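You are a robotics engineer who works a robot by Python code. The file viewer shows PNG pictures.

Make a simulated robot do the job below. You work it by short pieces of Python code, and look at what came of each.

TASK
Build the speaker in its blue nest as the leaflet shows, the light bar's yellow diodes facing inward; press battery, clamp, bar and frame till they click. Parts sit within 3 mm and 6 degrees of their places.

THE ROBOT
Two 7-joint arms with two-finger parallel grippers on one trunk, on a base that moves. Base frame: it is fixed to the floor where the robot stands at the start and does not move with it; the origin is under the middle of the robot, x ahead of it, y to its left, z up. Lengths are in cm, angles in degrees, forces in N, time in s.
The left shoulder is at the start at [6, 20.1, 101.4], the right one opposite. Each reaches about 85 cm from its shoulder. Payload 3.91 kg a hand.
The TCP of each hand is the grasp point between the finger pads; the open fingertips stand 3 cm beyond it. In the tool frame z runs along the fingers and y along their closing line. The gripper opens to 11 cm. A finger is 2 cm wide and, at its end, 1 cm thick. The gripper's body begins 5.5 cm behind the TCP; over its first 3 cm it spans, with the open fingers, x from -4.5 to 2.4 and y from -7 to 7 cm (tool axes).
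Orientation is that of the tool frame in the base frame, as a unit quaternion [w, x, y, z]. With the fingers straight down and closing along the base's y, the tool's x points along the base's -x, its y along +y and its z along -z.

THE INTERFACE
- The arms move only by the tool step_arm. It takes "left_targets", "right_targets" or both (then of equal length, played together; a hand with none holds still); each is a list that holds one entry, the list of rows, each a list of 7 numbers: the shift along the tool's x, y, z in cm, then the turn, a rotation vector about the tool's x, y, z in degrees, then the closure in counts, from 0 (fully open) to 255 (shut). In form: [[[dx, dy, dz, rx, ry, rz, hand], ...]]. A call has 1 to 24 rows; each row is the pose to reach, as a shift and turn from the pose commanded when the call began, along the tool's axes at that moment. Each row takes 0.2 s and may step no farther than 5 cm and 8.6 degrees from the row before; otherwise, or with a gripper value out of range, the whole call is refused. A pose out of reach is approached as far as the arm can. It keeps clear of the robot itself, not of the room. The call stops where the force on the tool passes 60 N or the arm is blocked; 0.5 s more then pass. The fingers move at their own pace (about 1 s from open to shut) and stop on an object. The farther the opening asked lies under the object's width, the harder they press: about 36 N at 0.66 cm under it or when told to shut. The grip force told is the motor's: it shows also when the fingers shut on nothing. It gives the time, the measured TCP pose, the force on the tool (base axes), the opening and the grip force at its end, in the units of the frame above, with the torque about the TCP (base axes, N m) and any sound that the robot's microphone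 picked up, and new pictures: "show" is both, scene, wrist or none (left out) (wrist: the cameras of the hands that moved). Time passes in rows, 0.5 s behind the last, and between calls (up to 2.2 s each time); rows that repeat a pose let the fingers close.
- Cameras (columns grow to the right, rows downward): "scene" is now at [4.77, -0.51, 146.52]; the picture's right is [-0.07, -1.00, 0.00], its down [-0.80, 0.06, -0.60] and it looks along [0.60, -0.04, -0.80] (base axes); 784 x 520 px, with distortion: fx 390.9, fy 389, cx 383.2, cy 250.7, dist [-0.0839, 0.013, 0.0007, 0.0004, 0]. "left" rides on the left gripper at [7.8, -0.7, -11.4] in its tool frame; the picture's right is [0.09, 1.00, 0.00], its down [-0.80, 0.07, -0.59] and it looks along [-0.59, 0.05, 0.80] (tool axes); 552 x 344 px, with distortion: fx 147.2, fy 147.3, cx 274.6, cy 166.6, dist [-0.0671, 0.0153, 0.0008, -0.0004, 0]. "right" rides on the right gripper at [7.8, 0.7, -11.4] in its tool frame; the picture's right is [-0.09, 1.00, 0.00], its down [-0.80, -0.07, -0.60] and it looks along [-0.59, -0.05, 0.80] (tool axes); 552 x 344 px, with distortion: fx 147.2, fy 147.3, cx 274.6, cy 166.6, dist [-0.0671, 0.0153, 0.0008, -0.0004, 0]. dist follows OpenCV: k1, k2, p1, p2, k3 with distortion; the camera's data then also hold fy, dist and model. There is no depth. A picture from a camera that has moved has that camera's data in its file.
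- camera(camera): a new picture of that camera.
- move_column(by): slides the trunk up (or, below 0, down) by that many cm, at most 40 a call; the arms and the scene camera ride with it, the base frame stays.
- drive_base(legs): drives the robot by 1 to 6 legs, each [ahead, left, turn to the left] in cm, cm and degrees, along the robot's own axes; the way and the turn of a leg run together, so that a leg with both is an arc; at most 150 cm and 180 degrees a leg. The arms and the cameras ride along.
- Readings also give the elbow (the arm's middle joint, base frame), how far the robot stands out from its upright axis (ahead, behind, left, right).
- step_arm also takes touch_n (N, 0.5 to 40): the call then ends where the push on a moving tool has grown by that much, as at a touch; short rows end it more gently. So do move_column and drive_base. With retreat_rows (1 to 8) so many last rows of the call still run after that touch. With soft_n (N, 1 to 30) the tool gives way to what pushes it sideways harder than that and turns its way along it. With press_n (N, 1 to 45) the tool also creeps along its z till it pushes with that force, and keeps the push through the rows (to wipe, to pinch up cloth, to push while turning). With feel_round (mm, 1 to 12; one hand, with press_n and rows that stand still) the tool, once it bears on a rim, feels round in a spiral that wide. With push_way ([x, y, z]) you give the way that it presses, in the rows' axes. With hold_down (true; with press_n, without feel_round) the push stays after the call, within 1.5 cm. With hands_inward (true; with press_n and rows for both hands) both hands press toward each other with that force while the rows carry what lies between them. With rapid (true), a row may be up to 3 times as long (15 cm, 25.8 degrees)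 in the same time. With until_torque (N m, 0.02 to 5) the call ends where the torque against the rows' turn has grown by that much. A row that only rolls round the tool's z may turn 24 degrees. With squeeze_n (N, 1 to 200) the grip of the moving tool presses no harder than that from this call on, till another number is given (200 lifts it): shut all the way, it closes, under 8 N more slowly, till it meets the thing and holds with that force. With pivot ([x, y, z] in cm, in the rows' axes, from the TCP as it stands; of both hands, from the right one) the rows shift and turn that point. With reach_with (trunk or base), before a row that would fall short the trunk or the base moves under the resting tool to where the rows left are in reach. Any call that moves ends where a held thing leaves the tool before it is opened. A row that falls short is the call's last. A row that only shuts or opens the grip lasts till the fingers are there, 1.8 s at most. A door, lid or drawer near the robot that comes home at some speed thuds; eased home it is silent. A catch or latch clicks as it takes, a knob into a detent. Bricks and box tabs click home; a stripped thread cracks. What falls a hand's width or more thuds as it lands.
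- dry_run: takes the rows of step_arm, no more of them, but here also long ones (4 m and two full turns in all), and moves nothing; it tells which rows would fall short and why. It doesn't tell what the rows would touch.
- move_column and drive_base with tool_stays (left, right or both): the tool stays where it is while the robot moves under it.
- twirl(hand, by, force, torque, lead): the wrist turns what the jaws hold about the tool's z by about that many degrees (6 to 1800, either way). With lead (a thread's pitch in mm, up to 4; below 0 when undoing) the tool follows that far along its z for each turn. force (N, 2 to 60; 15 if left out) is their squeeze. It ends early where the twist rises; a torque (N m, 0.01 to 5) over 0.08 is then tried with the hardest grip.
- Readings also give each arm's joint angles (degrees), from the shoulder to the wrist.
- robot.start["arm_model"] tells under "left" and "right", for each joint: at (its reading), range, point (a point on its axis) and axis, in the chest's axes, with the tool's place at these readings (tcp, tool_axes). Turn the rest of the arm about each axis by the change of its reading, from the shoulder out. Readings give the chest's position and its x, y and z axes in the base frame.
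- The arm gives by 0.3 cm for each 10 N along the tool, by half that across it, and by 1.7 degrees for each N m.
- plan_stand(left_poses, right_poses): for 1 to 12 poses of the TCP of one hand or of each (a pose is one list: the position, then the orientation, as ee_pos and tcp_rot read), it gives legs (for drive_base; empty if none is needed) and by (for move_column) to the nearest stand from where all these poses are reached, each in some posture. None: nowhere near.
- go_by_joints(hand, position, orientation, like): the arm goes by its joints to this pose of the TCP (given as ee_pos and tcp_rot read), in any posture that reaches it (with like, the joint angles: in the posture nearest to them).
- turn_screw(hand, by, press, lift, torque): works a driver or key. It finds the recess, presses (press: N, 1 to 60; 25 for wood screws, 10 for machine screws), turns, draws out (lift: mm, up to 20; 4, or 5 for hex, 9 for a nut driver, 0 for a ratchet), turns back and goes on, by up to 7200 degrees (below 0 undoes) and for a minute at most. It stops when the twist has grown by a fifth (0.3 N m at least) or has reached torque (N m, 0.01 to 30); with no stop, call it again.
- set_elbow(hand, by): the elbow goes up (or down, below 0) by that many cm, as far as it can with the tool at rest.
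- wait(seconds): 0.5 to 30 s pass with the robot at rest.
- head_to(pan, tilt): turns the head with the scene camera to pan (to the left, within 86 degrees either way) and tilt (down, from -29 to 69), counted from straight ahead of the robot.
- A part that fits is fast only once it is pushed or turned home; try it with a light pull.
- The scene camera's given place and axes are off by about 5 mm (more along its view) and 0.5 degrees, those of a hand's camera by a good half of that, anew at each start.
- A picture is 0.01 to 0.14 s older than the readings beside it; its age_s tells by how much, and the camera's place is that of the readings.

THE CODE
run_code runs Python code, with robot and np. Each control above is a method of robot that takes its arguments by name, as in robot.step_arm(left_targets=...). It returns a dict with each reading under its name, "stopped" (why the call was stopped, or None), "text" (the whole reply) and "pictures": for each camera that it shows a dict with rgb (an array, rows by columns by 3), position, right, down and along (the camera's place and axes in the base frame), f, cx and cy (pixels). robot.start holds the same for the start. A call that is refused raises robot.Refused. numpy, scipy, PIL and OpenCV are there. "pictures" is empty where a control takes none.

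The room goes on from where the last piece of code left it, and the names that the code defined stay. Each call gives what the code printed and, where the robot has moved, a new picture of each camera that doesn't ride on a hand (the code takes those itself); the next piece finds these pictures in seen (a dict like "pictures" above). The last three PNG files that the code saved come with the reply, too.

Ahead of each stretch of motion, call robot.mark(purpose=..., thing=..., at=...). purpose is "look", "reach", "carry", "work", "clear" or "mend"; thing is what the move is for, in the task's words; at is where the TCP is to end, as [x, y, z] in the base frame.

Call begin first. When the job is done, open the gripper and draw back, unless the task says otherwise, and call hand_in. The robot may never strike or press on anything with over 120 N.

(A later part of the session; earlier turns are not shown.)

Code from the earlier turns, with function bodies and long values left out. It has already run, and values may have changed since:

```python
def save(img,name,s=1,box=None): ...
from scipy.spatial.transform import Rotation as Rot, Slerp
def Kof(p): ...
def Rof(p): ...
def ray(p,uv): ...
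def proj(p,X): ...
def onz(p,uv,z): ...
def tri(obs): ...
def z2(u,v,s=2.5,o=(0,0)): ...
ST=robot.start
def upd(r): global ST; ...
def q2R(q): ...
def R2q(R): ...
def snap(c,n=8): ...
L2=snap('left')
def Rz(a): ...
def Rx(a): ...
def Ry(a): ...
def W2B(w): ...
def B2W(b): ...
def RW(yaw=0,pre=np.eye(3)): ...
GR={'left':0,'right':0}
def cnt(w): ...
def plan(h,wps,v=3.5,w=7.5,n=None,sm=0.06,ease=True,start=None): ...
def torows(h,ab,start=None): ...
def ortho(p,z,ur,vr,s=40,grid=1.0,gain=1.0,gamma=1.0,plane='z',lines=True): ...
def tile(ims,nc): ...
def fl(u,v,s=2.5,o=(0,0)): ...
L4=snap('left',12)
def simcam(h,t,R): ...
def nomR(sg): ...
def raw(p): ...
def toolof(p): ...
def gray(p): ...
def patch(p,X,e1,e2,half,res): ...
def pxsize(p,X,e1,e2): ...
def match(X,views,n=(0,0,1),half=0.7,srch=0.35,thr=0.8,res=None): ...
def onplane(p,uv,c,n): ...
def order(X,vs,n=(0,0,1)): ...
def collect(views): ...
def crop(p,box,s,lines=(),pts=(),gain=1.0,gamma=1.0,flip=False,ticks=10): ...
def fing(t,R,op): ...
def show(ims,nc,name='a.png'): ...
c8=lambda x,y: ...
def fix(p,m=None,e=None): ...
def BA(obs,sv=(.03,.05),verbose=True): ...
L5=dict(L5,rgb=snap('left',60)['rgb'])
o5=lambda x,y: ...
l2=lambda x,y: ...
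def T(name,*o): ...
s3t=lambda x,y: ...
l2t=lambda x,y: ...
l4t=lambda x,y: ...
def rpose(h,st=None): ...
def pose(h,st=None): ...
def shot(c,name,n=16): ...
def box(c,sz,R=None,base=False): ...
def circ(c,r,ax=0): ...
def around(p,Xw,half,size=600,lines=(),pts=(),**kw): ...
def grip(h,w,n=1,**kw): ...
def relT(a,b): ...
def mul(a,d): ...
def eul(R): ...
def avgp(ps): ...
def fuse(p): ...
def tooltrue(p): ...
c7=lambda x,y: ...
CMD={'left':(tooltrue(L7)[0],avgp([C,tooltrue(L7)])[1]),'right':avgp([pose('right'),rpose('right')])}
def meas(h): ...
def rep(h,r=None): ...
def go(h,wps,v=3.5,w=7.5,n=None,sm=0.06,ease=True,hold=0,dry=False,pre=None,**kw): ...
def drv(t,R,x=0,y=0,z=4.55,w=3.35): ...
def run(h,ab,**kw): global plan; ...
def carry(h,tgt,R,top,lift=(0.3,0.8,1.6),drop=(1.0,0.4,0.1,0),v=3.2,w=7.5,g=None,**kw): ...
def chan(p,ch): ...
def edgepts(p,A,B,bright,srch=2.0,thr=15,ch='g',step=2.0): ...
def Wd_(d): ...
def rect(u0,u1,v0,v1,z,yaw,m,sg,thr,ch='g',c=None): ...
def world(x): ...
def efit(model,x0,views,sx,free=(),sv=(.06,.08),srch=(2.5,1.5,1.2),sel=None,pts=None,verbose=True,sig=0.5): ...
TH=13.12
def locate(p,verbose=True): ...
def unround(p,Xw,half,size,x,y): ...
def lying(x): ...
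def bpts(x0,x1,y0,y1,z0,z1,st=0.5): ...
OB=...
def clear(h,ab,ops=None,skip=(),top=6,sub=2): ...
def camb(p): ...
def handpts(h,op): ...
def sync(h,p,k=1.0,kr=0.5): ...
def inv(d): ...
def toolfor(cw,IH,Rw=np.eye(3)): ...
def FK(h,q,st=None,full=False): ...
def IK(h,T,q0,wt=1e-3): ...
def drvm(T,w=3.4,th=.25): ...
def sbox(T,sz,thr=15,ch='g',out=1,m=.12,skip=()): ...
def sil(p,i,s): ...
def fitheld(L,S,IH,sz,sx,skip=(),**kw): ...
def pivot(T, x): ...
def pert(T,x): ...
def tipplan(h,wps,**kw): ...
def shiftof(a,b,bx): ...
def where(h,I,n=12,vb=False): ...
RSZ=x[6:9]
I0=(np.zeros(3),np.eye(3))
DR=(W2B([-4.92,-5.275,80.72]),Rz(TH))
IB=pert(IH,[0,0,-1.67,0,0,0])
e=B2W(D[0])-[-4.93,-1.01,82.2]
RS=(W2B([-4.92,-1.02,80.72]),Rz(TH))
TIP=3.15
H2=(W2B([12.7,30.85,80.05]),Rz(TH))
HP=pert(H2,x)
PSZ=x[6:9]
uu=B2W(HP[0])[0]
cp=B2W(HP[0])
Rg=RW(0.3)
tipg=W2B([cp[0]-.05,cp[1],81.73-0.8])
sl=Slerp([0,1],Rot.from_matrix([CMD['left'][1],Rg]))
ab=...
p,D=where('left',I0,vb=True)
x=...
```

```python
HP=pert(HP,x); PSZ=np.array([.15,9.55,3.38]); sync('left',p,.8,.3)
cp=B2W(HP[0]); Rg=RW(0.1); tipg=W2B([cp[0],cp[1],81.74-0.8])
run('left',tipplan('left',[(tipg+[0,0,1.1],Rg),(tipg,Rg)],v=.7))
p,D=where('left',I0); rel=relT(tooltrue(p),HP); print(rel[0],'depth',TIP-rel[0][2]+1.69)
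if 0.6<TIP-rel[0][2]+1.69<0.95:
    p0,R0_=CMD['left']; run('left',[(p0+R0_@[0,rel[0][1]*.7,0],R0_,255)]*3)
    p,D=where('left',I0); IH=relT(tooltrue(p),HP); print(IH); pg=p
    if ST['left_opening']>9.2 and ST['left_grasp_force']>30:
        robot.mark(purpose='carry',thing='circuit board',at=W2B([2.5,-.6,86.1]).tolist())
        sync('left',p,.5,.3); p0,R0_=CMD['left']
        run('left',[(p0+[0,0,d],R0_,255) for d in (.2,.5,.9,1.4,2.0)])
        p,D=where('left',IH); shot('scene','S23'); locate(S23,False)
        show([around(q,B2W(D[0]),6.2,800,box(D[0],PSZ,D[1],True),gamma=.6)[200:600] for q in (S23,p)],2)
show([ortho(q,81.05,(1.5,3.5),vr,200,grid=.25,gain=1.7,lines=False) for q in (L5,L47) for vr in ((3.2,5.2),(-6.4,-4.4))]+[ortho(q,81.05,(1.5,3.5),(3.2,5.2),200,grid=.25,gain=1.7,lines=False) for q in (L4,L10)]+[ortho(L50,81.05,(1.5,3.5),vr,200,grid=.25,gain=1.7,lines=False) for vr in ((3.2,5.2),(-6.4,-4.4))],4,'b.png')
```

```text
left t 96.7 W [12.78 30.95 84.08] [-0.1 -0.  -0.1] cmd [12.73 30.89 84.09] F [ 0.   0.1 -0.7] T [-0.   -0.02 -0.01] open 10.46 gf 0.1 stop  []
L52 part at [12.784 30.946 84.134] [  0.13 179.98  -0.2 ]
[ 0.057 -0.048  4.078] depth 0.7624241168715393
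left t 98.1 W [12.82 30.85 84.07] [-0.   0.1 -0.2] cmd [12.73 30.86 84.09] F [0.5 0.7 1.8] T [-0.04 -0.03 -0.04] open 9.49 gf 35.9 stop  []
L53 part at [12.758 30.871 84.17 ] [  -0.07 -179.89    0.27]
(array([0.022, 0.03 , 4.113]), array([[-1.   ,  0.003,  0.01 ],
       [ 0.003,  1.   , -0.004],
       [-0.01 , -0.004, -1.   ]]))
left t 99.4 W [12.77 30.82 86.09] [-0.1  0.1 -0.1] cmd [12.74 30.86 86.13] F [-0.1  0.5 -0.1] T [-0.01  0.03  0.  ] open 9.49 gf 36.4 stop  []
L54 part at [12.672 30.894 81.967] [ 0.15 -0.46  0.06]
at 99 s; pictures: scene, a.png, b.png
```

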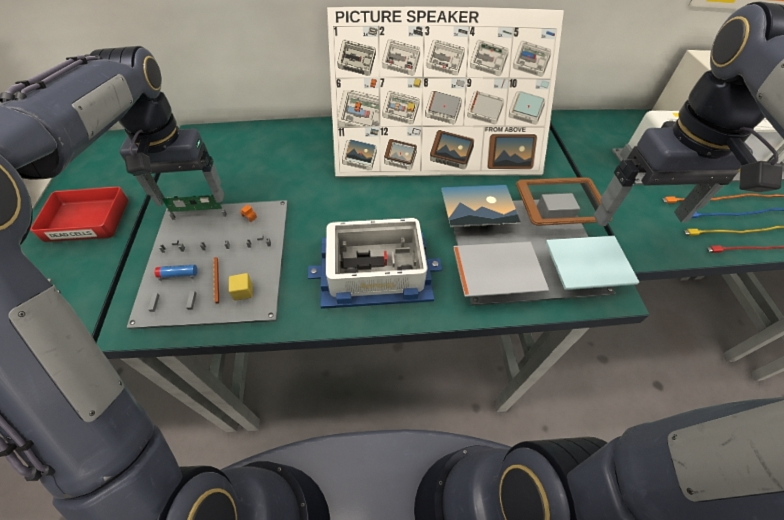

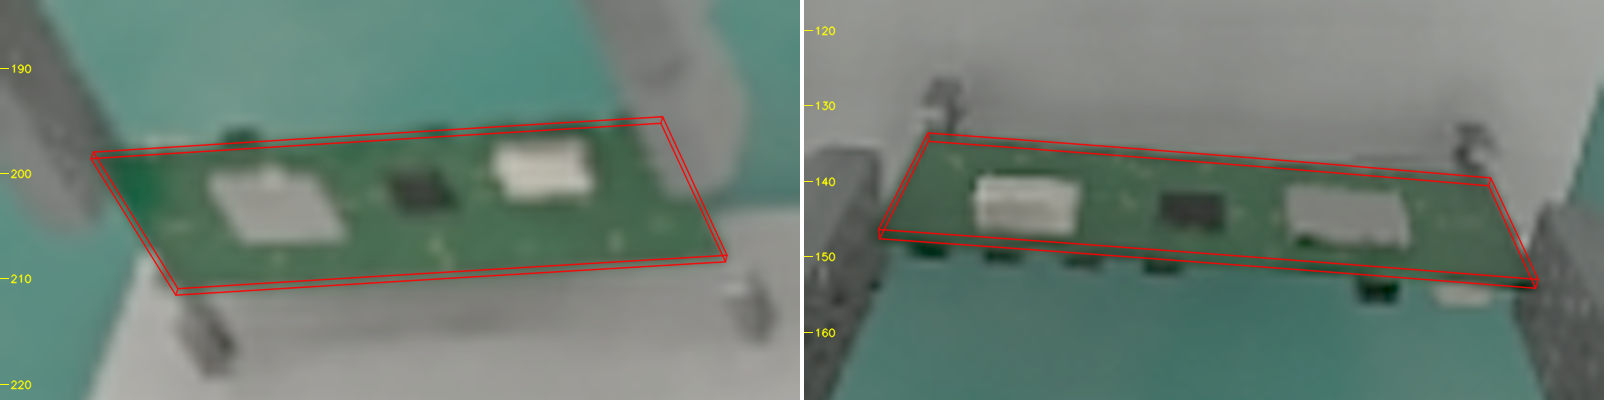

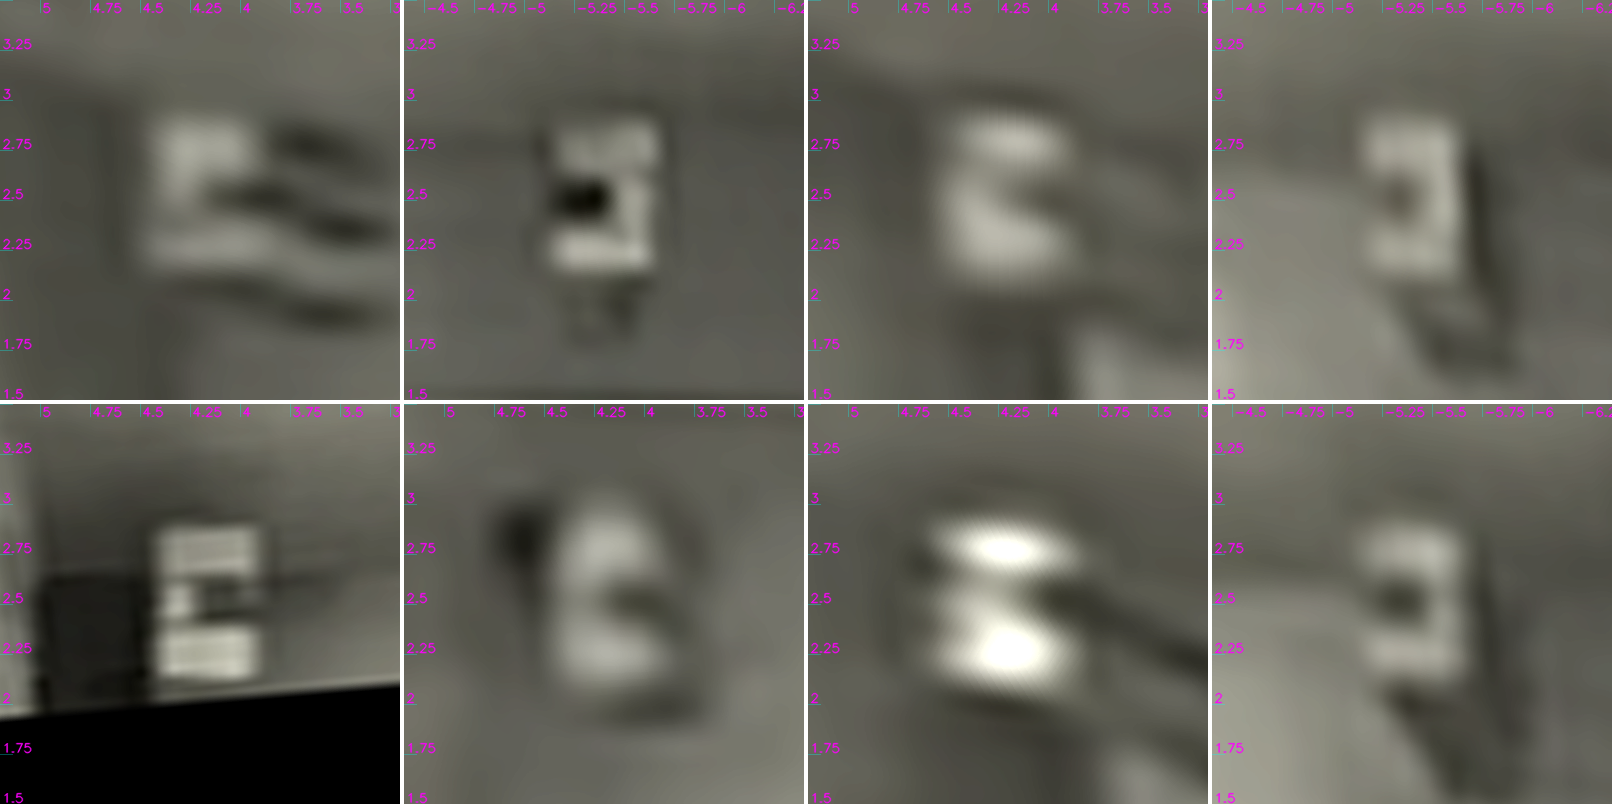

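```python
TT=tooltrue(p); x=efit(lambda x: sbox(pert(mul(TT,IH),x),PSZ,ch='r'),np.zeros(6),[p],[.04,.03,.02,.15,.7,.5],sel=sil)
IH=pert(IH,x); IH=(IH[0]*[1,.5,1],IH[1]); IB=pert(IH,[0,0,-1.69,0,0,0]); pa=p
T2=toolfor([2.25,-.8,82.6],IB)
carry('left',B2W(T2[0]),T2[1],B2W(T2[0])[2]+3.1,lift=(.6,),drop=(2.3,1.2,.4,0),v=2.9)
p,D=where('left',IB,vb=True); print(shiftof(pa,p,(240,138,310,150)))
if not ST['stopped']:
    sync('left',p,.8,.3)
    run('left',[toolfor([u,v,z],IB)+(255,) for u,v,z in ((2.38,-.7,82.3),(2.47,-.63,81.9),(2.5,-.61,81.55),(2.5,-.61,81.35))],touch_n=3)
    p,D=where('left',IB,vb=True)
D=mul(tooltrue(p),IH)
show([around(q,B2W(D[0]),6.2,1200,box(D[0],PSZ,D[1],True),gamma=.6)[400:800] for q in (p,)],1)
```

```text
x [ 0.019 -0.014  0.008  0.001  0.558 -0.051] 
sd [0.015 0.022 0.019 0.148 0.413 0.244]
L54 4:34/-0.00 7:12/-0.19 8:6/-0.46 9:6/-0.10 
left t 103.7 W [ 2.41 -0.94 88.28] [-0.1  0.1 -0.1] cmd [ 2.26 -0.79 88.4 ] F [-0.4 -0.5  0.2] T [-0.02  0.01  0.  ] open 9.49 gf 35.3 stop  []
L55 0:68/-0.22 1:39/0.04 2:39/-0.10 3:36/-0.06 4:69/-0.18 5:42/-0.10 6:40/0.04 7:39/-0.08 8:55/-0.06 9:3/-0.25 10:73/-0.07 11:56/0.00 [ 0.02  0.1  -0.06]
 tool [ 2.43  -0.857 88.214] [-0.06  0.13 -0.2 ]
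L55 part at [ 2.414 -0.862 82.419] [0.05 0.1  0.04]
(array([0., 0.]), 0.8400821685791016)
left t 104.8 W [ 2.37 -0.55 87.11] [-0.1  0.1 -0.1] cmd [ 2.51 -0.6  87.15] F [0.6 0.2 0.6] T [ 0.01  0.02 -0.01] open 9.49 gf 35.7 stop  []
L56 0:73/-0.25 1:44/0.15 2:44/-0.10 3:37/-0.10 4:75/-0.19 5:44/-0.07 6:43/-0.01 7:41/-0.08 8:51/-0.05 9:5/-0.06 10:75/-0.07 11:52/0.03 [0.13 0.08 0.01]
 tool [ 2.497 -0.484 87.119] [-0.05  0.12 -0.19]
L56 part at [ 2.482 -0.488 81.324] [0.06 0.08 0.04]
at 105 s; pictures: scene, a.png
```

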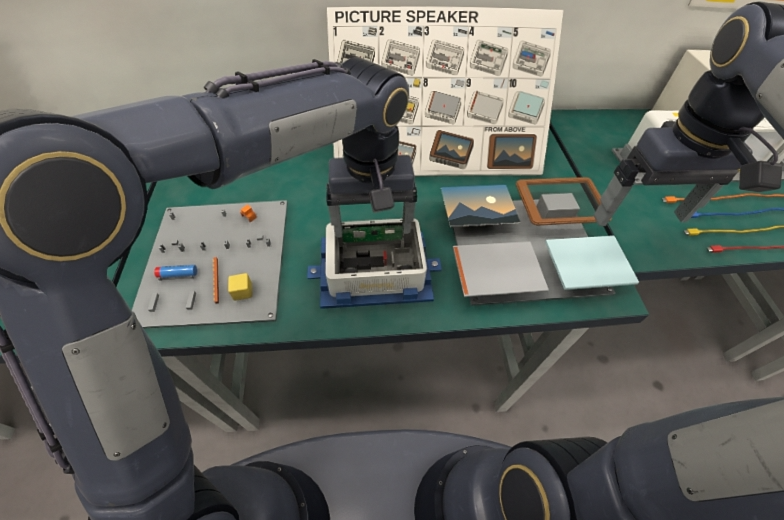

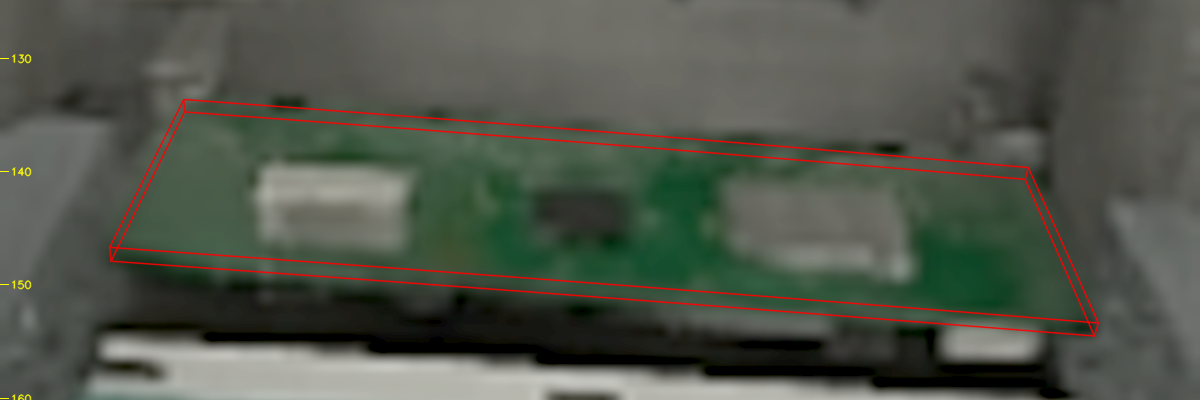

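```python
def servo(h,I,tgt,zs,tol,p,g=255,Rw=np.eye(3),k=.9):
    D=mul(tooltrue(p),I)
    for z in zs:
        e=B2W(D[0])[:2]-tgt
        if (np.abs(e)<=tol).all(): break
        sync(h,p,k,0); run(h,[toolfor([*tgt,z],I,Rw)+(g,)]); p,D=where(h,I)
    return p,D,(np.abs(B2W(D[0])[:2]-tgt)<=np.array(tol)*1.5).all()
p,D,ok=servo('left',IB,[2.51,-.61],(81.22,81.15),[.035,.045],p)
if ok:
    sync('left',p,.6,0)
    run('left',[toolfor([2.51,-.61,z],IB)+(255,) for z in (81.05,80.92,80.75,80.55,80.4,80.28)],touch_n=2.5)
    p,D=where('left',IB)
D=mul(tooltrue(p),IH)
show([around(q,B2W(D[0]),6.2,1200,box(D[0],PSZ,D[1],True)+box([2.51,4.17,81.05],[.75,.52,0])+box([2.51,-5.4,81.05],[.75,.52,0]),gamma=.6)[400:800] for q in (p,)],1)
```

```text
left t 105.3 W [ 2.39 -0.75 87.07] [-0.1  0.1 -0. ] cmd [ 2.52 -0.6  87.02] F [ 0.5  0.1 -1. ] T [ 0.01  0.02 -0.03] open 9.49 gf 35.5 stop  []
L57 part at [ 2.475 -0.629 81.258] [0.05 0.08 0.07]
left t 106.8 W [ 2.42 -0.59 86.16] [-0.1 -0.  -0.1] cmd [ 2.52 -0.6  86.08] F [ 0.5 -0.6  2.4] T [ 0.07 -0.06  0.03] open 9.49 gf 36.3 stop  []
L58 part at [ 2.462 -0.553 80.317] [0.07 0.08 0.1 ]
at 107 s; pictures: scene, a.png
```

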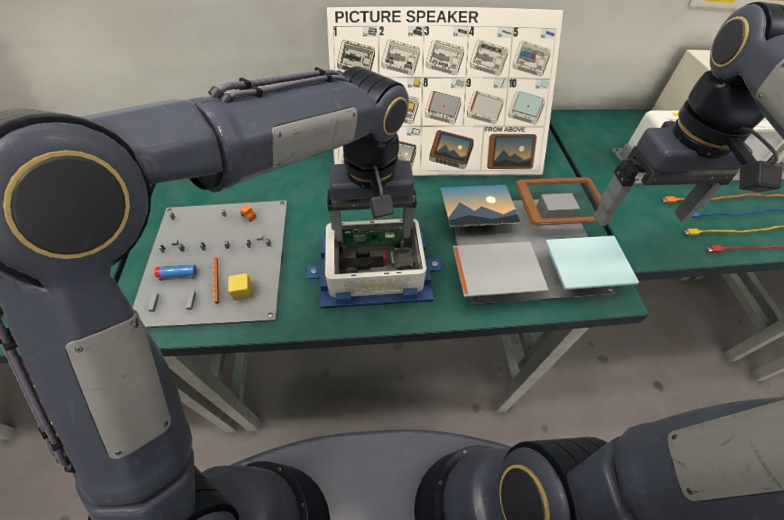

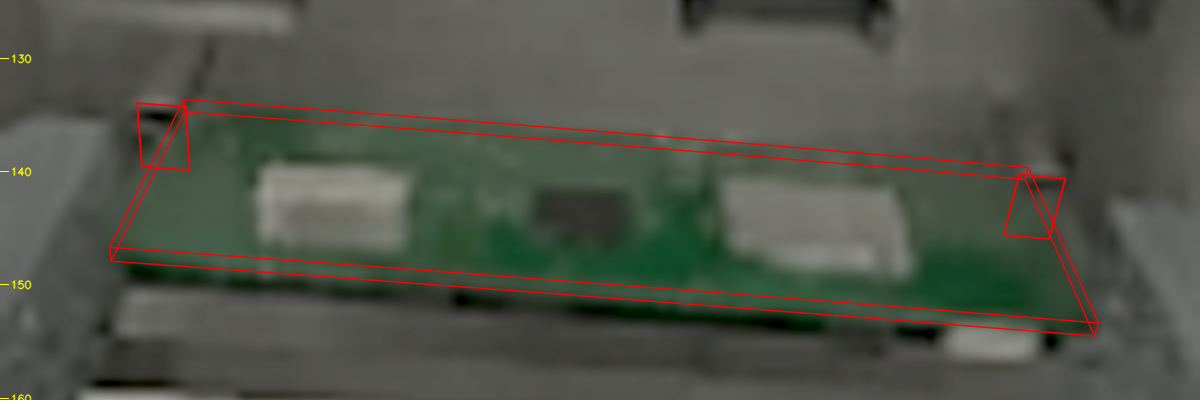

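```python
robot.mark(purpose='clear',thing='circuit board',at=(CMD['left'][0]+[0,0,.1]).tolist())
p0,R0_=CMD['left']; run('left',[(p0+[0,0,.1],R0_,round(cnt(9.86)))]*2)
p,D=where('left',I0,20); shot('scene','S24'); locate(S24,False)
PS=(W2B([2.51,-.61,80.75]),Rz(TH))
show([around(q,B2W(PS[0]),6.2,800,box(PS[0],PSZ,PS[1],True),gamma=.6)[200:600] for q in (S24,p)],2)
show([ortho(q,z,(-2.4,1.8),(-3,5.4),95,grid=.5,gain=2.2,gamma=.8,lines=False) for q,z in ((L10,81.1),(L5,81.1),(L10,80.3),(L5,80.3),(L55,80.3),(L50,80.3))]+[ortho(q,79.6,(-2.5,1.7),(27.6,36),95,grid=.5,lines=False) for q in (L51,L13)],2,'b.png')
for q in (L10,L5,L55,L50,L51,L13): print(B2W(q['position']))
```

```text
left t 107.8 W [ 2.53 -0.68 86.2 ] [-0.1  0.   0. ] cmd [ 2.52 -0.6  86.18] F [ 0.5  0.3 -1.1] T [-0.02  0.01  0.  ] open 9.86 gf 0.0 stop  []
L59 part at [ 2.509 -0.623 86.13 ] [  -0.11 -179.86    0.09]
[ -0.702   0.17  103.535]
[ -1.523  -4.791 100.352]
[-5.66  -1.591 99.668]
[-4.163 -9.096 98.639]
[ 4.491 29.839 97.357]
[  6.466  17.942 100.652]
at 108 s; pictures: scene, a.png, b.png
```

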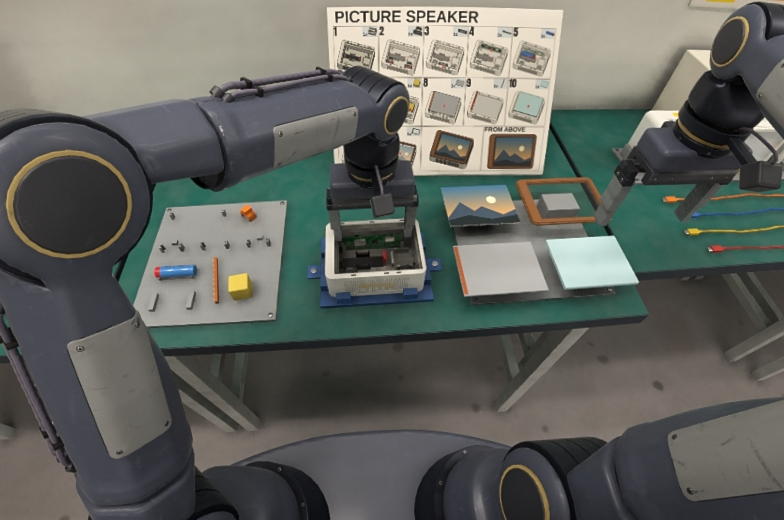

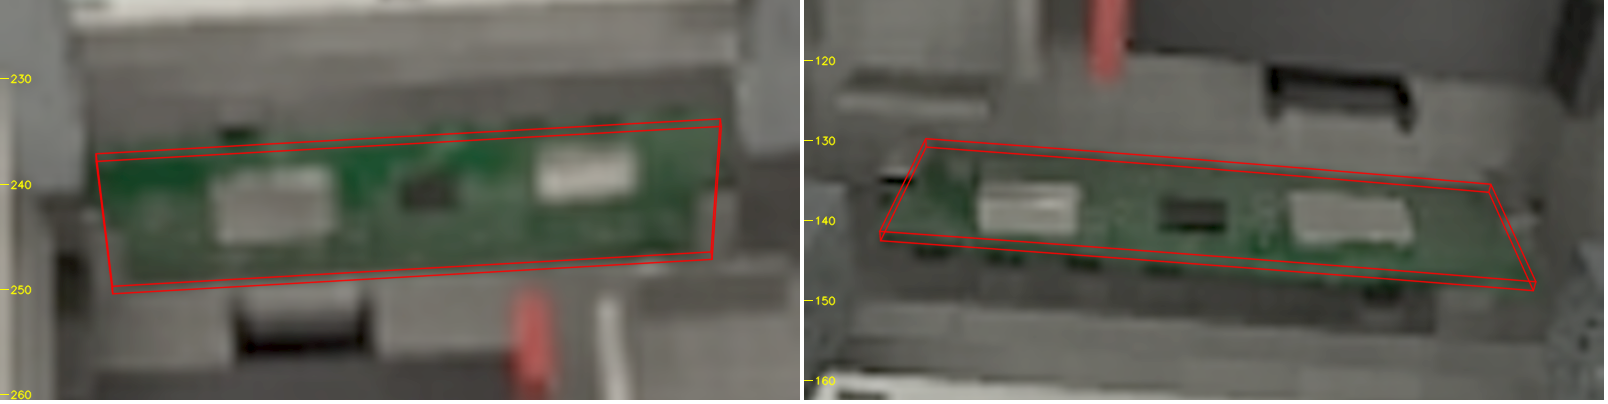

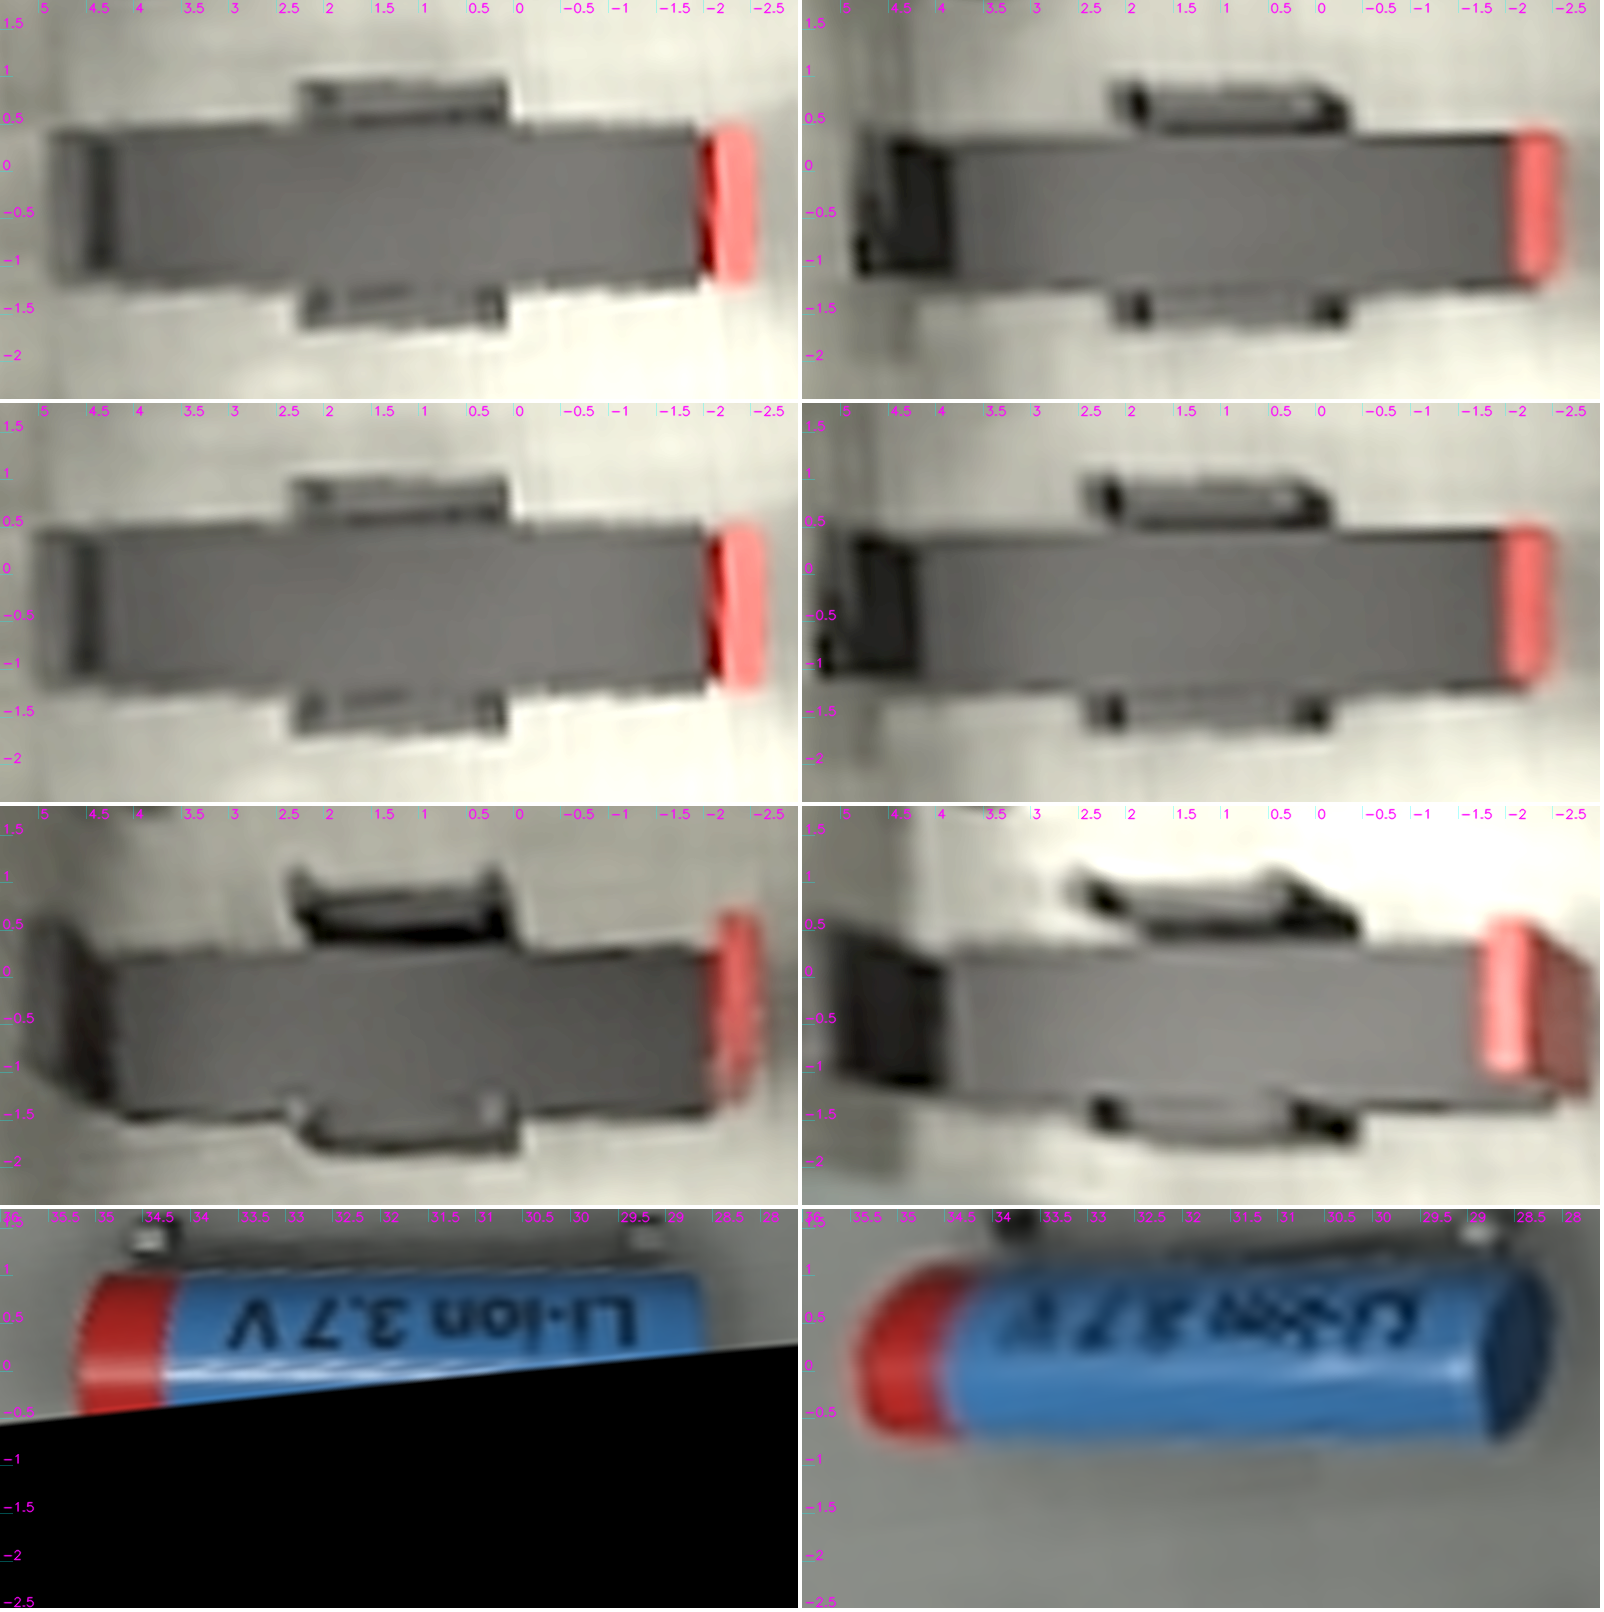

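```python
def cyl(T,r,Ln,p,thr=12):
    """silhouette lines and end arcs of a cylinder along local y, as seen from p"""
    c,R=T; a=R[:,1]; d=p['position']-c; d=d-a*(d@a); D_=np.linalg.norm(d); d/=D_; n=np.cross(a,d); L=[]
    for s in(-1,1):
        m=d*(r/D_)+s*n*np.sqrt(1-(r/D_)**2); L.append((c+r*m-a*(Ln/2-.2),c+r*m+a*(Ln/2-1.1),m,thr,'o',p['name']))
    for s in(-1,1):
        near=(p['position']-c-s*a*Ln/2)@a*s>0
        for t0 in np.radians(np.arange(-60,60,20)):
            f=lambda t: c+s*a*Ln/2+r*((-1 if near else 1)*d*np.cos(t)+n*np.sin(t))
            L.append((f(t0),f(t0+np.radians(20)),s*a,thr,'g' ,p['name']))
    return L
def fitcyl(T0,views,sx,r=.9,Ln=6.5,**kw):
    x=efit(lambda x: sum([cyl(pert(T0,x),x[6],x[7],q) for q in views],[]),[0,0,0,0,0,0,r,Ln],views,sx,sel=lambda p,i,s: s[5]==p['name'],verbose=False,**kw)
    print('cyl',x); return pert(T0,x),x[6],x[7]
def cylw(T,r=.9,Ln=6.5):
    c,R=T; return [B2W(circ([0,y,0],r,1))@R.T+c for y in(-Ln/2,Ln/2)]
HB,rb,lb=fitcyl((W2B([.13,31.85,79.6]),Rz(TH)),[L13,L14,L2,L18,L34,L42,S10,S24],[.2,.2,.2,.5,.01,2,.05,.1]); print(B2W(HB[0]))
OB.pop('pcb',None); sync('left',p,.8,.5)
Rg=RW(-90); tipg=HB[0]-[0,0,.42]
sl=Slerp([0,1],Rot.from_matrix([CMD['left'][1],Rg]))
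p0,R0_=CMD['left']; ab=[(p0+[0,0,d],R0_,GR['left']) for d in (.6,1.8)]
ab+=tipplan('left',[(W2B([2.3,2,86.8]),sl(.06).as_matrix(),cnt(9)),(W2B([1.5,13,87]),sl(.45).as_matrix(),cnt(5)),(tipg+[0,0,4.5],sl(.97).as_matrix(),cnt(2.7)),(tipg+[0,0,1.9],Rg)],v=3.2,start=ab[-1][:2])
run('left',ab,dry=True); clear('left',ab)
robot.mark(purpose='reach',thing='battery',at=(tipg-Rg[:,2]*TIP).tolist())
run('left',ab)
p,D=where('left',I0,vb=True); shot('scene','S25'); locate(S25,False)
HB2,_,_=fitcyl(HB,[p],[.1,.1,.01,.1,.01,1,.01,.01],rb,lb); print(B2W(HB2[0]))
show([around(q,B2W(HB[0]),4.5,550,cylw(HB,rb,lb),gamma=.7) for q in (p,L13,L34)],3)
```

```text
cyl [-0.036 -0.029 -0.3   -0.131 -0.     0.095  0.847  6.383]
[ 0.094 31.821 79.3  ]
every row is in reach
clear 17 [(0.1, 0, 'f+', 'rimL'), (0.23, 16, 'f-', 'bat'), (0.33, 0, 'f+', 'rimB'), (0.35, 0, 'f-', 'rimB'), (0.44, 0, 'f+', 'ledB'), (0.44, 0, 'f+', 'ledL')]
left t 112.2 W [ 0.12 31.68 83.97] [-89.9   0.2  -0.1] cmd [ 0.09 31.82 83.93] F [-0.7  0.3  0.1] T [ 0.01 -0.01 -0.01] open 2.86 gf 0.0 stop  []
L60 8:49/0.02 9:48/-0.02 11:111/0.01 [-0.05  0.06  0.02]
 tool [ 0.061 31.748 83.992] [-89.93   0.22  -0.09]
L60 part at [ 0.061 31.748 83.992] [-127.14 -127.29    0.35]
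cyl [-0.     0.066 -0.     0.005 -0.    -0.405  0.854  6.382]
[ 0.094 31.887 79.299]
at 112 s; pictures: scene, a.png
```

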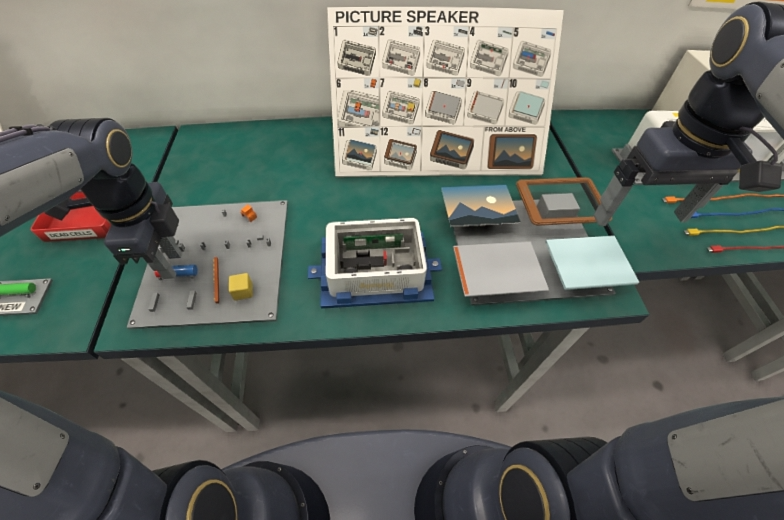

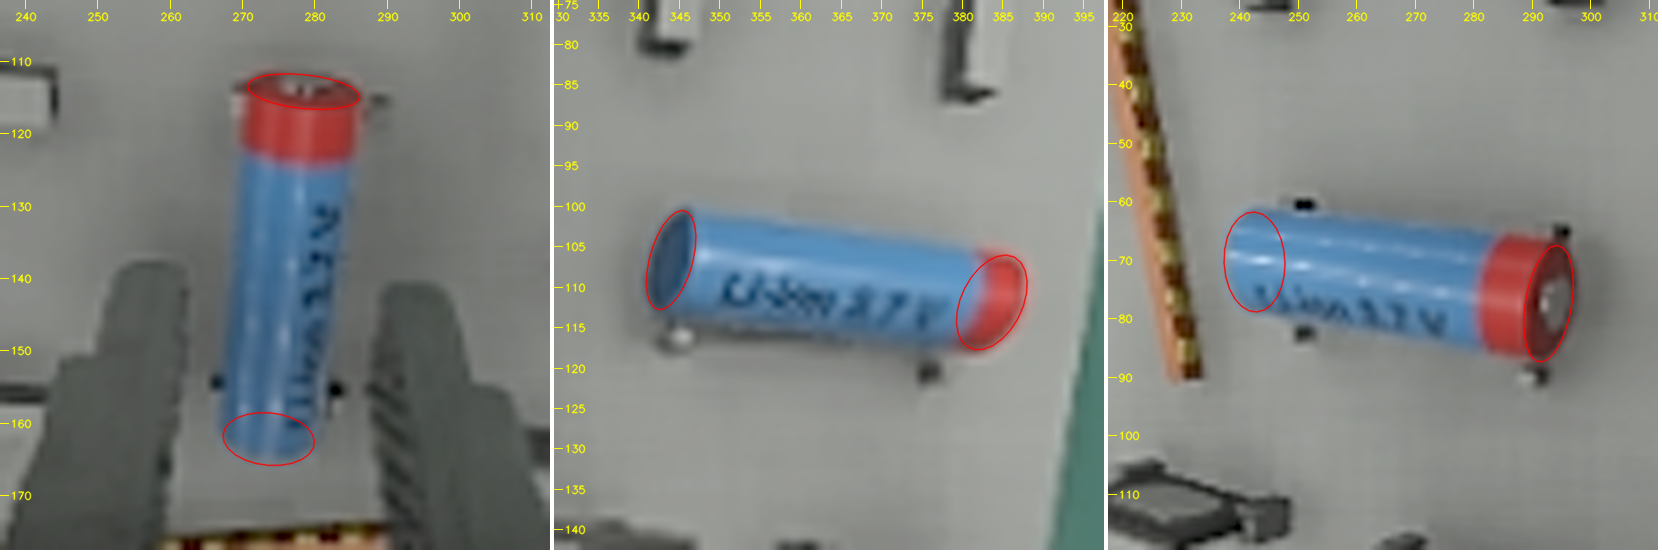

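```python
HB=(W2B([.094,31.87,79.26]),Rz(TH)); sync('left',p,.8,.3); tipg=HB[0]-[0,0,.42]
run('left',tipplan('left',[(tipg,Rg)],v=.7))
p,D=where('left',I0); rel=relT(tooltrue(p),HB); print(rel[0],'overlap',TIP-rel[0][2])
if TIP-rel[0][2]>.3:
    p0,R0_=CMD['left']; run('left',[(p0+R0_@[0,rel[0][1]*.7,0],R0_,255)]*3)
    p,D=where('left',I0); IH=relT(tooltrue(p),HB); print(IH); pg=p
    IH=(IH[0]*[1,0,1],np.array([[0,1.,0],[1,0,0],[0,0,-1]]))
    T2=toolfor([-.35,1.2,83.0],IH,Rz(180)); print(eul(T2[1]))
    sync('left',p,.5,.3); p0,R0_=CMD['left']
    ab=[(p0+[0,0,d],R0_,255) for d in (.3,.9,1.8)]
    pl=plan('left',[(W2B([0,29,88.5]),R0_),(W2B([-.3,5,90]),R0_),(T2[0]+[0,0,2.6],R0_)],start=ab[-1][:2],n=17,ease=False)
    wt=np.r_[.4,.8,np.ones(13),.8,.4]; yw=-90+180*np.cumsum(wt)/wt.sum()
    ab+=[(a[0],RW(y),255) for a,y in zip(pl,yw)]+[(T2[0]+[0,0,d],T2[1],255) for d in (1.6,.7,.2,0)]
    print(np.round(torows('left',ab,CMD['left'])[-6:],2))
    OB.pop('bat',None); run('left',ab,dry=True); clear('left',ab,ops=1.75)
```

```text
left t 113.5 W [ 0.01 31.71 82.12] [-89.8   0.2  -0.1] cmd [ 0.09 31.87 81.99] F [0.4 0.  0.9] T [-0.05  0.    0.  ] open 2.86 gf 0.2 stop  []
L61 part at [-0.016 31.785 82.09 ] [-127.11 -127.36    0.24]
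[0.088 0.118 2.83 ] overlap 0.3202717170043363
left t 114.6 W [ 0.13 31.84 82.07] [-90.2  -0.2  -0.2] cmd [ 0.18 31.87 81.99] F [ 2.4 -0.6  0.5] T [-0.01 -0.11 -0.02] open 1.63 gf 36.1 stop  []
L62 part at [ 0.094 31.865 82.073] [127.4  126.84  -0.01]
(array([ 0.013, -0.008,  2.813]), array([[ 0.004,  1.   , -0.003],
       [ 1.   , -0.004,  0.003],
       [ 0.003, -0.003, -1.   ]]))
[90.  0. -0.]
[[ -28.83   -0.42   -7.09   -0.07    0.07 -175.4   255.  ]
 [ -30.66   -0.44   -6.36   -0.08    0.07 -180.08  255.  ]
 [ -30.66   -0.44   -5.36   -0.08    0.07 -180.08  255.  ]
 [ -30.66   -0.44   -4.46   -0.08    0.07 -180.08  255.  ]
 [ -30.66   -0.44   -3.96   -0.08    0.07 -180.08  255.  ]
 [ -30.66   -0.44   -3.76   -0.08    0.07 -180.08  255.  ]]
every row is in reach
clear 24 [(0.75, 0, 'f+', 'tray'), (0.75, 0, 'f-', 'tray'), (1.06, 0, 'f+', 'table'), (1.06, 0, 'f-', 'table'), (1.77, 23, 'f-', 'ledB'), (2.34, 18, 'f+', 'rimL')]
at 115 s; pictures: scene
```

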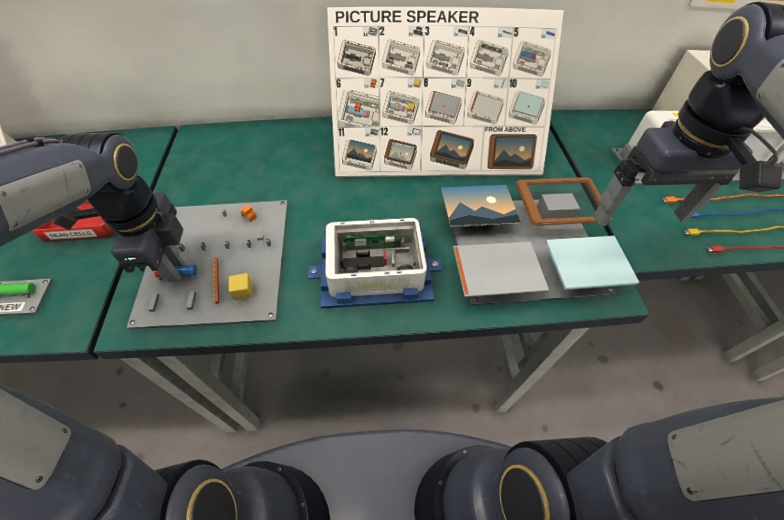

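```python
robot.mark(purpose='carry',thing='battery',at=toolfor([-.35,1.2,80.9],IH,Rz(180))[0].tolist())
run('left',[(p0+[0,0,d],R0_,255) for d in (.25,.8,1.6)])
p,D=where('left',IH); sh=shiftof(pg,p,(268,110,288,135)); print(sh); pa=p
if np.abs(sh[0]).max()<.4 and ST['left_opening']>1.58:
    pl=plan('left',[(W2B([0,29,88.5]),R0_),(W2B([-.3,5,90]),R0_),(T2[0]+[0,0,2.5],R0_)],start=CMD['left'],n=23,ease=True)
    wt=np.r_[.45,.85,np.ones(19),.85,.45]; yw=-90+180*np.cumsum(wt)/wt.sum()
    ab=[(a[0],RW(y),255) for a,y in zip(pl,yw)]
    run('left',ab)
    p,D=where('left',IH,20,vb=True); print(shiftof(pa,p,(271,112,286,135))); shot('scene','S26'); locate(S26,False)
    D2,_,_=fitcyl(D,[p],[.02,.1,.02,.3,.01,.5,.01,.01],rb,lb); print(B2W(D2[0]))
    show([around(q,B2W(D[0]),5,650,cylw(D,rb,lb),gamma=.7) for q in (p,S26)],2)
```

```text
left t 115.6 W [ 0.07 31.91 83.64] [-90.1   0.   -0.1] cmd [ 0.14 31.87 83.63] F [-0.3 -0.9  0.6] T [ 0.01  0.04 -0.06] open 1.63 gf 36.2 stop  []
L63 part at [ 0.02  31.958 80.77 ] [-0.12  0.04 -0.15]
(array([ 0.125, -0.25 ]), 0.928726315498352)
left t 121.3 W [-0.35  1.2  88.06] [89.8  0.1 -0.1] cmd [-0.35  1.21 88.31] F [-0.1  0.9 -0.2] T [-0.01  0.    0.  ] open 1.63 gf 36.4 stop  []
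L64 0:56/-0.25 1:57/0.03 2:50/-0.05 3:5/-0.19 4:54/-0.17 5:55/0.06 6:49/-0.07 7:10/-0.22 [ 0.02 -0.03  0.  ]
 tool [-0.327  1.162 88.068] [89.81  0.1  -0.08]
L64 part at [-0.332  1.145 85.254] [  0.16   0.13 179.81]
(array([0.375, 4.   ]), 0.07720845192670822)
cyl [ 0.008  0.084 -0.001  0.019  0.     0.335  0.85   6.383]
[-0.34   1.062 85.253]
at 121 s; pictures: scene, a.png
```

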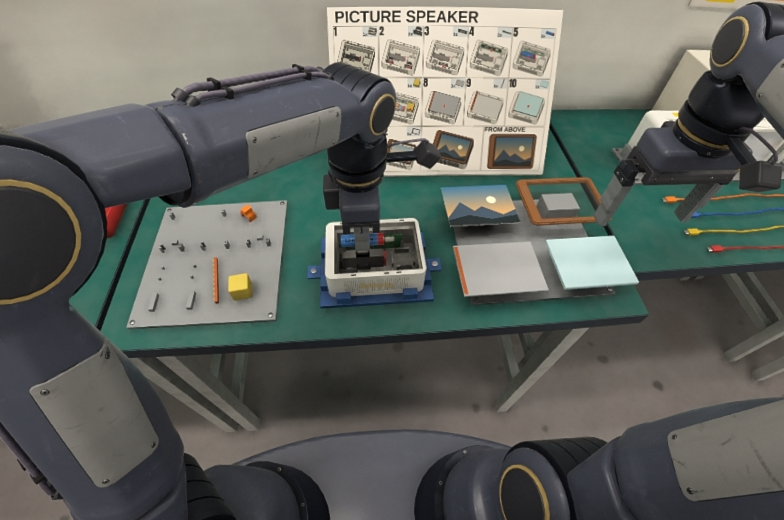

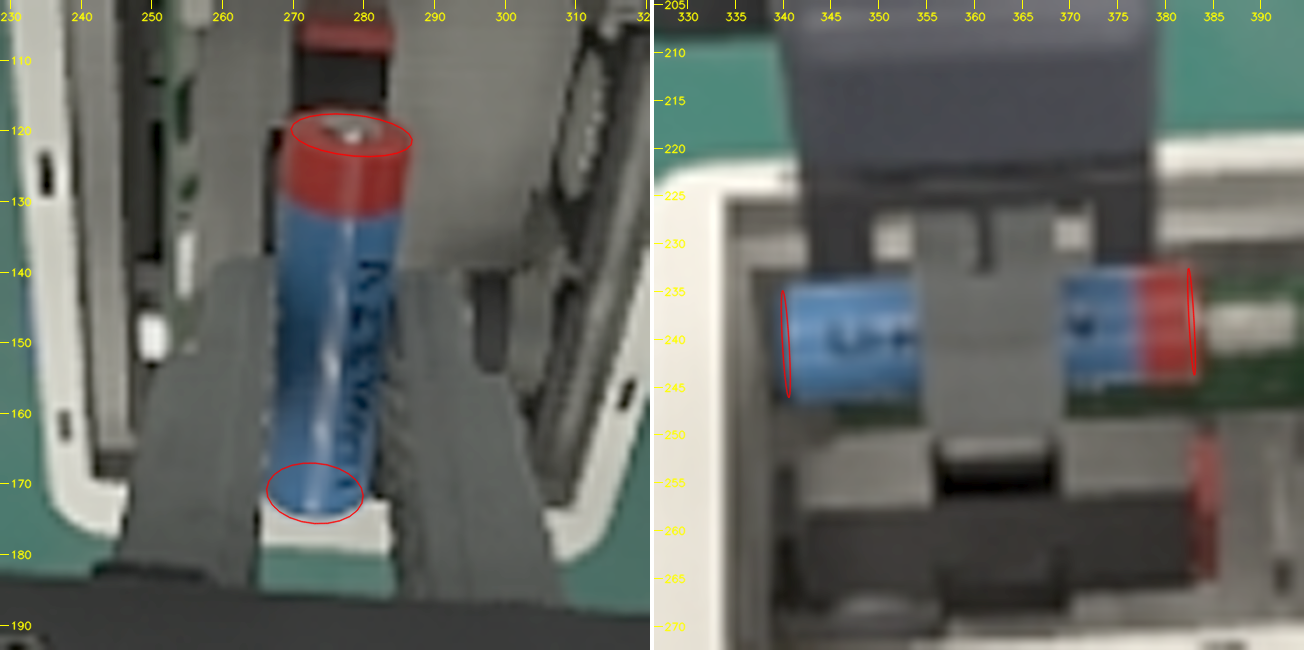

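```python
IH=pert(IH,[0,.04,0,0,0,.15]); sync('left',p,.8,.3); R180=Rz(180)
run('left',[toolfor([-.35,1.22,z],IH,R180)+(255,) for z in (84.7,83.7,82.8,82.35,82.2)])
p,D=where('left',IH)
p,D,ok=servo('left',IH,[-.35,1.22],(82.1,82.05),[.06,.05],p,Rw=R180)
if ok:
    sync('left',p,.6,0)
    run('left',[toolfor([-.35,1.22,z],IH,R180)+(255,) for z in (81.95,81.75,81.5,81.25,81.05,80.9,80.75,80.6,80.45,80.3,80.15)],touch_n=4)
    p,D=where('left',IH)
shot('scene','S26'); locate(S26,False)
show([around(q,B2W(D[0]),5,650,cylw(D,rb,lb),gamma=.7) for q in (p,S26)],2)
```

```text
left t 122.6 W [-0.36  1.41 85.03] [89.8  0.1 -0.1] cmd [-0.35  1.27 85.01] F [0.3 0.3 0.3] T [-0.01 -0.01  0.04] open 1.63 gf 36.2 stop  []
L65 part at [-0.317  1.336 82.167] [  0.17   0.12 179.94]
left t 123.0 W [-0.34  1.29 85.09] [89.8  0.1 -0.1] cmd [-0.35  1.27 84.91] F [-0.7  0.3 -0.2] T [-0.   -0.01  0.01] open 1.63 gf 36.0 stop  []
L66 part at [-0.336  1.291 82.211] [  0.15   0.12 179.94]
left t 123.5 W [-0.28  1.25 84.92] [89.8  0.1 -0. ] cmd [-0.35  1.27 84.86] F [ 0.2  0.1 -0.6] T [ 0.01 -0.    0.03] open 1.63 gf 36.3 stop  []
L67 part at [-0.258  1.185 82.051] [  0.14   0.07 179.93]
at 124 s; pictures: scene, a.png
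```

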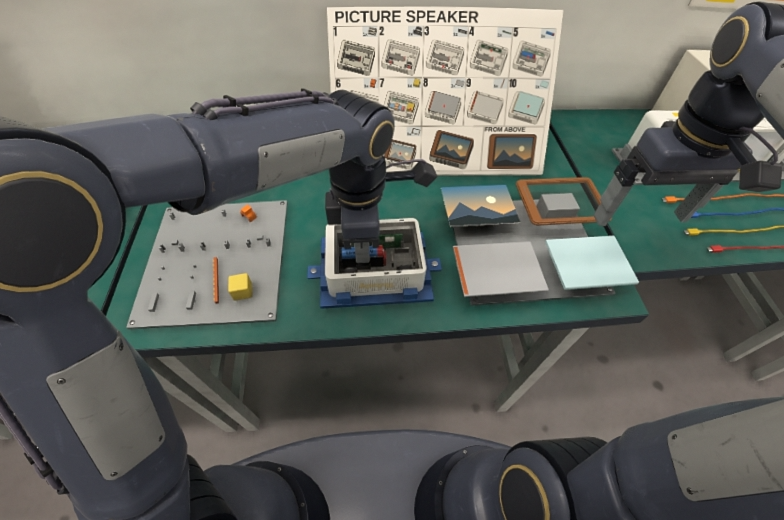

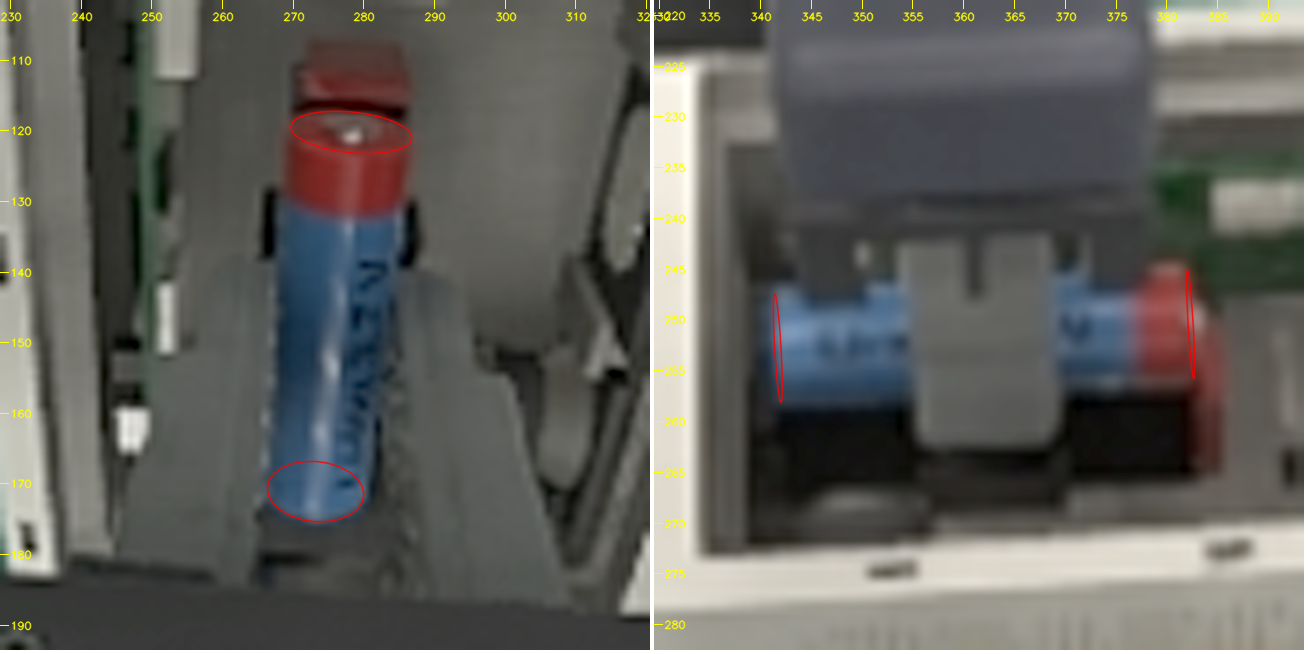

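```python
sync('left',p,.7,0)
run('left',[toolfor([-.35,1.23,z],IH,R180)+(255,) for z in (81.85,81.6,81.35,81.1,80.9,80.75,80.6,80.45,80.3,80.15)],touch_n=4)
p,D=where('left',IH)
shot('scene','S26'); locate(S26,False)
show([around(q,B2W(D[0]),5,550,cylw(D,rb,lb),gamma=.7) for q in (p,S26)],2)
```

```text
left t 125.1 W [-0.5   1.21 84.14] [89.8  0.1 -0.1] cmd [-0.35  1.28 84.14] F [-1.1  0.4 -1. ] T [-0.01  0.    0.  ] open 1.63 gf 36.1 stop stopped in row 5 (left hand): the force on the tool changed by as much as was asked; the c []
L68 part at [-0.466  1.21  81.246] [  0.1    0.12 179.95]
at 125 s; pictures: scene, a.png
```

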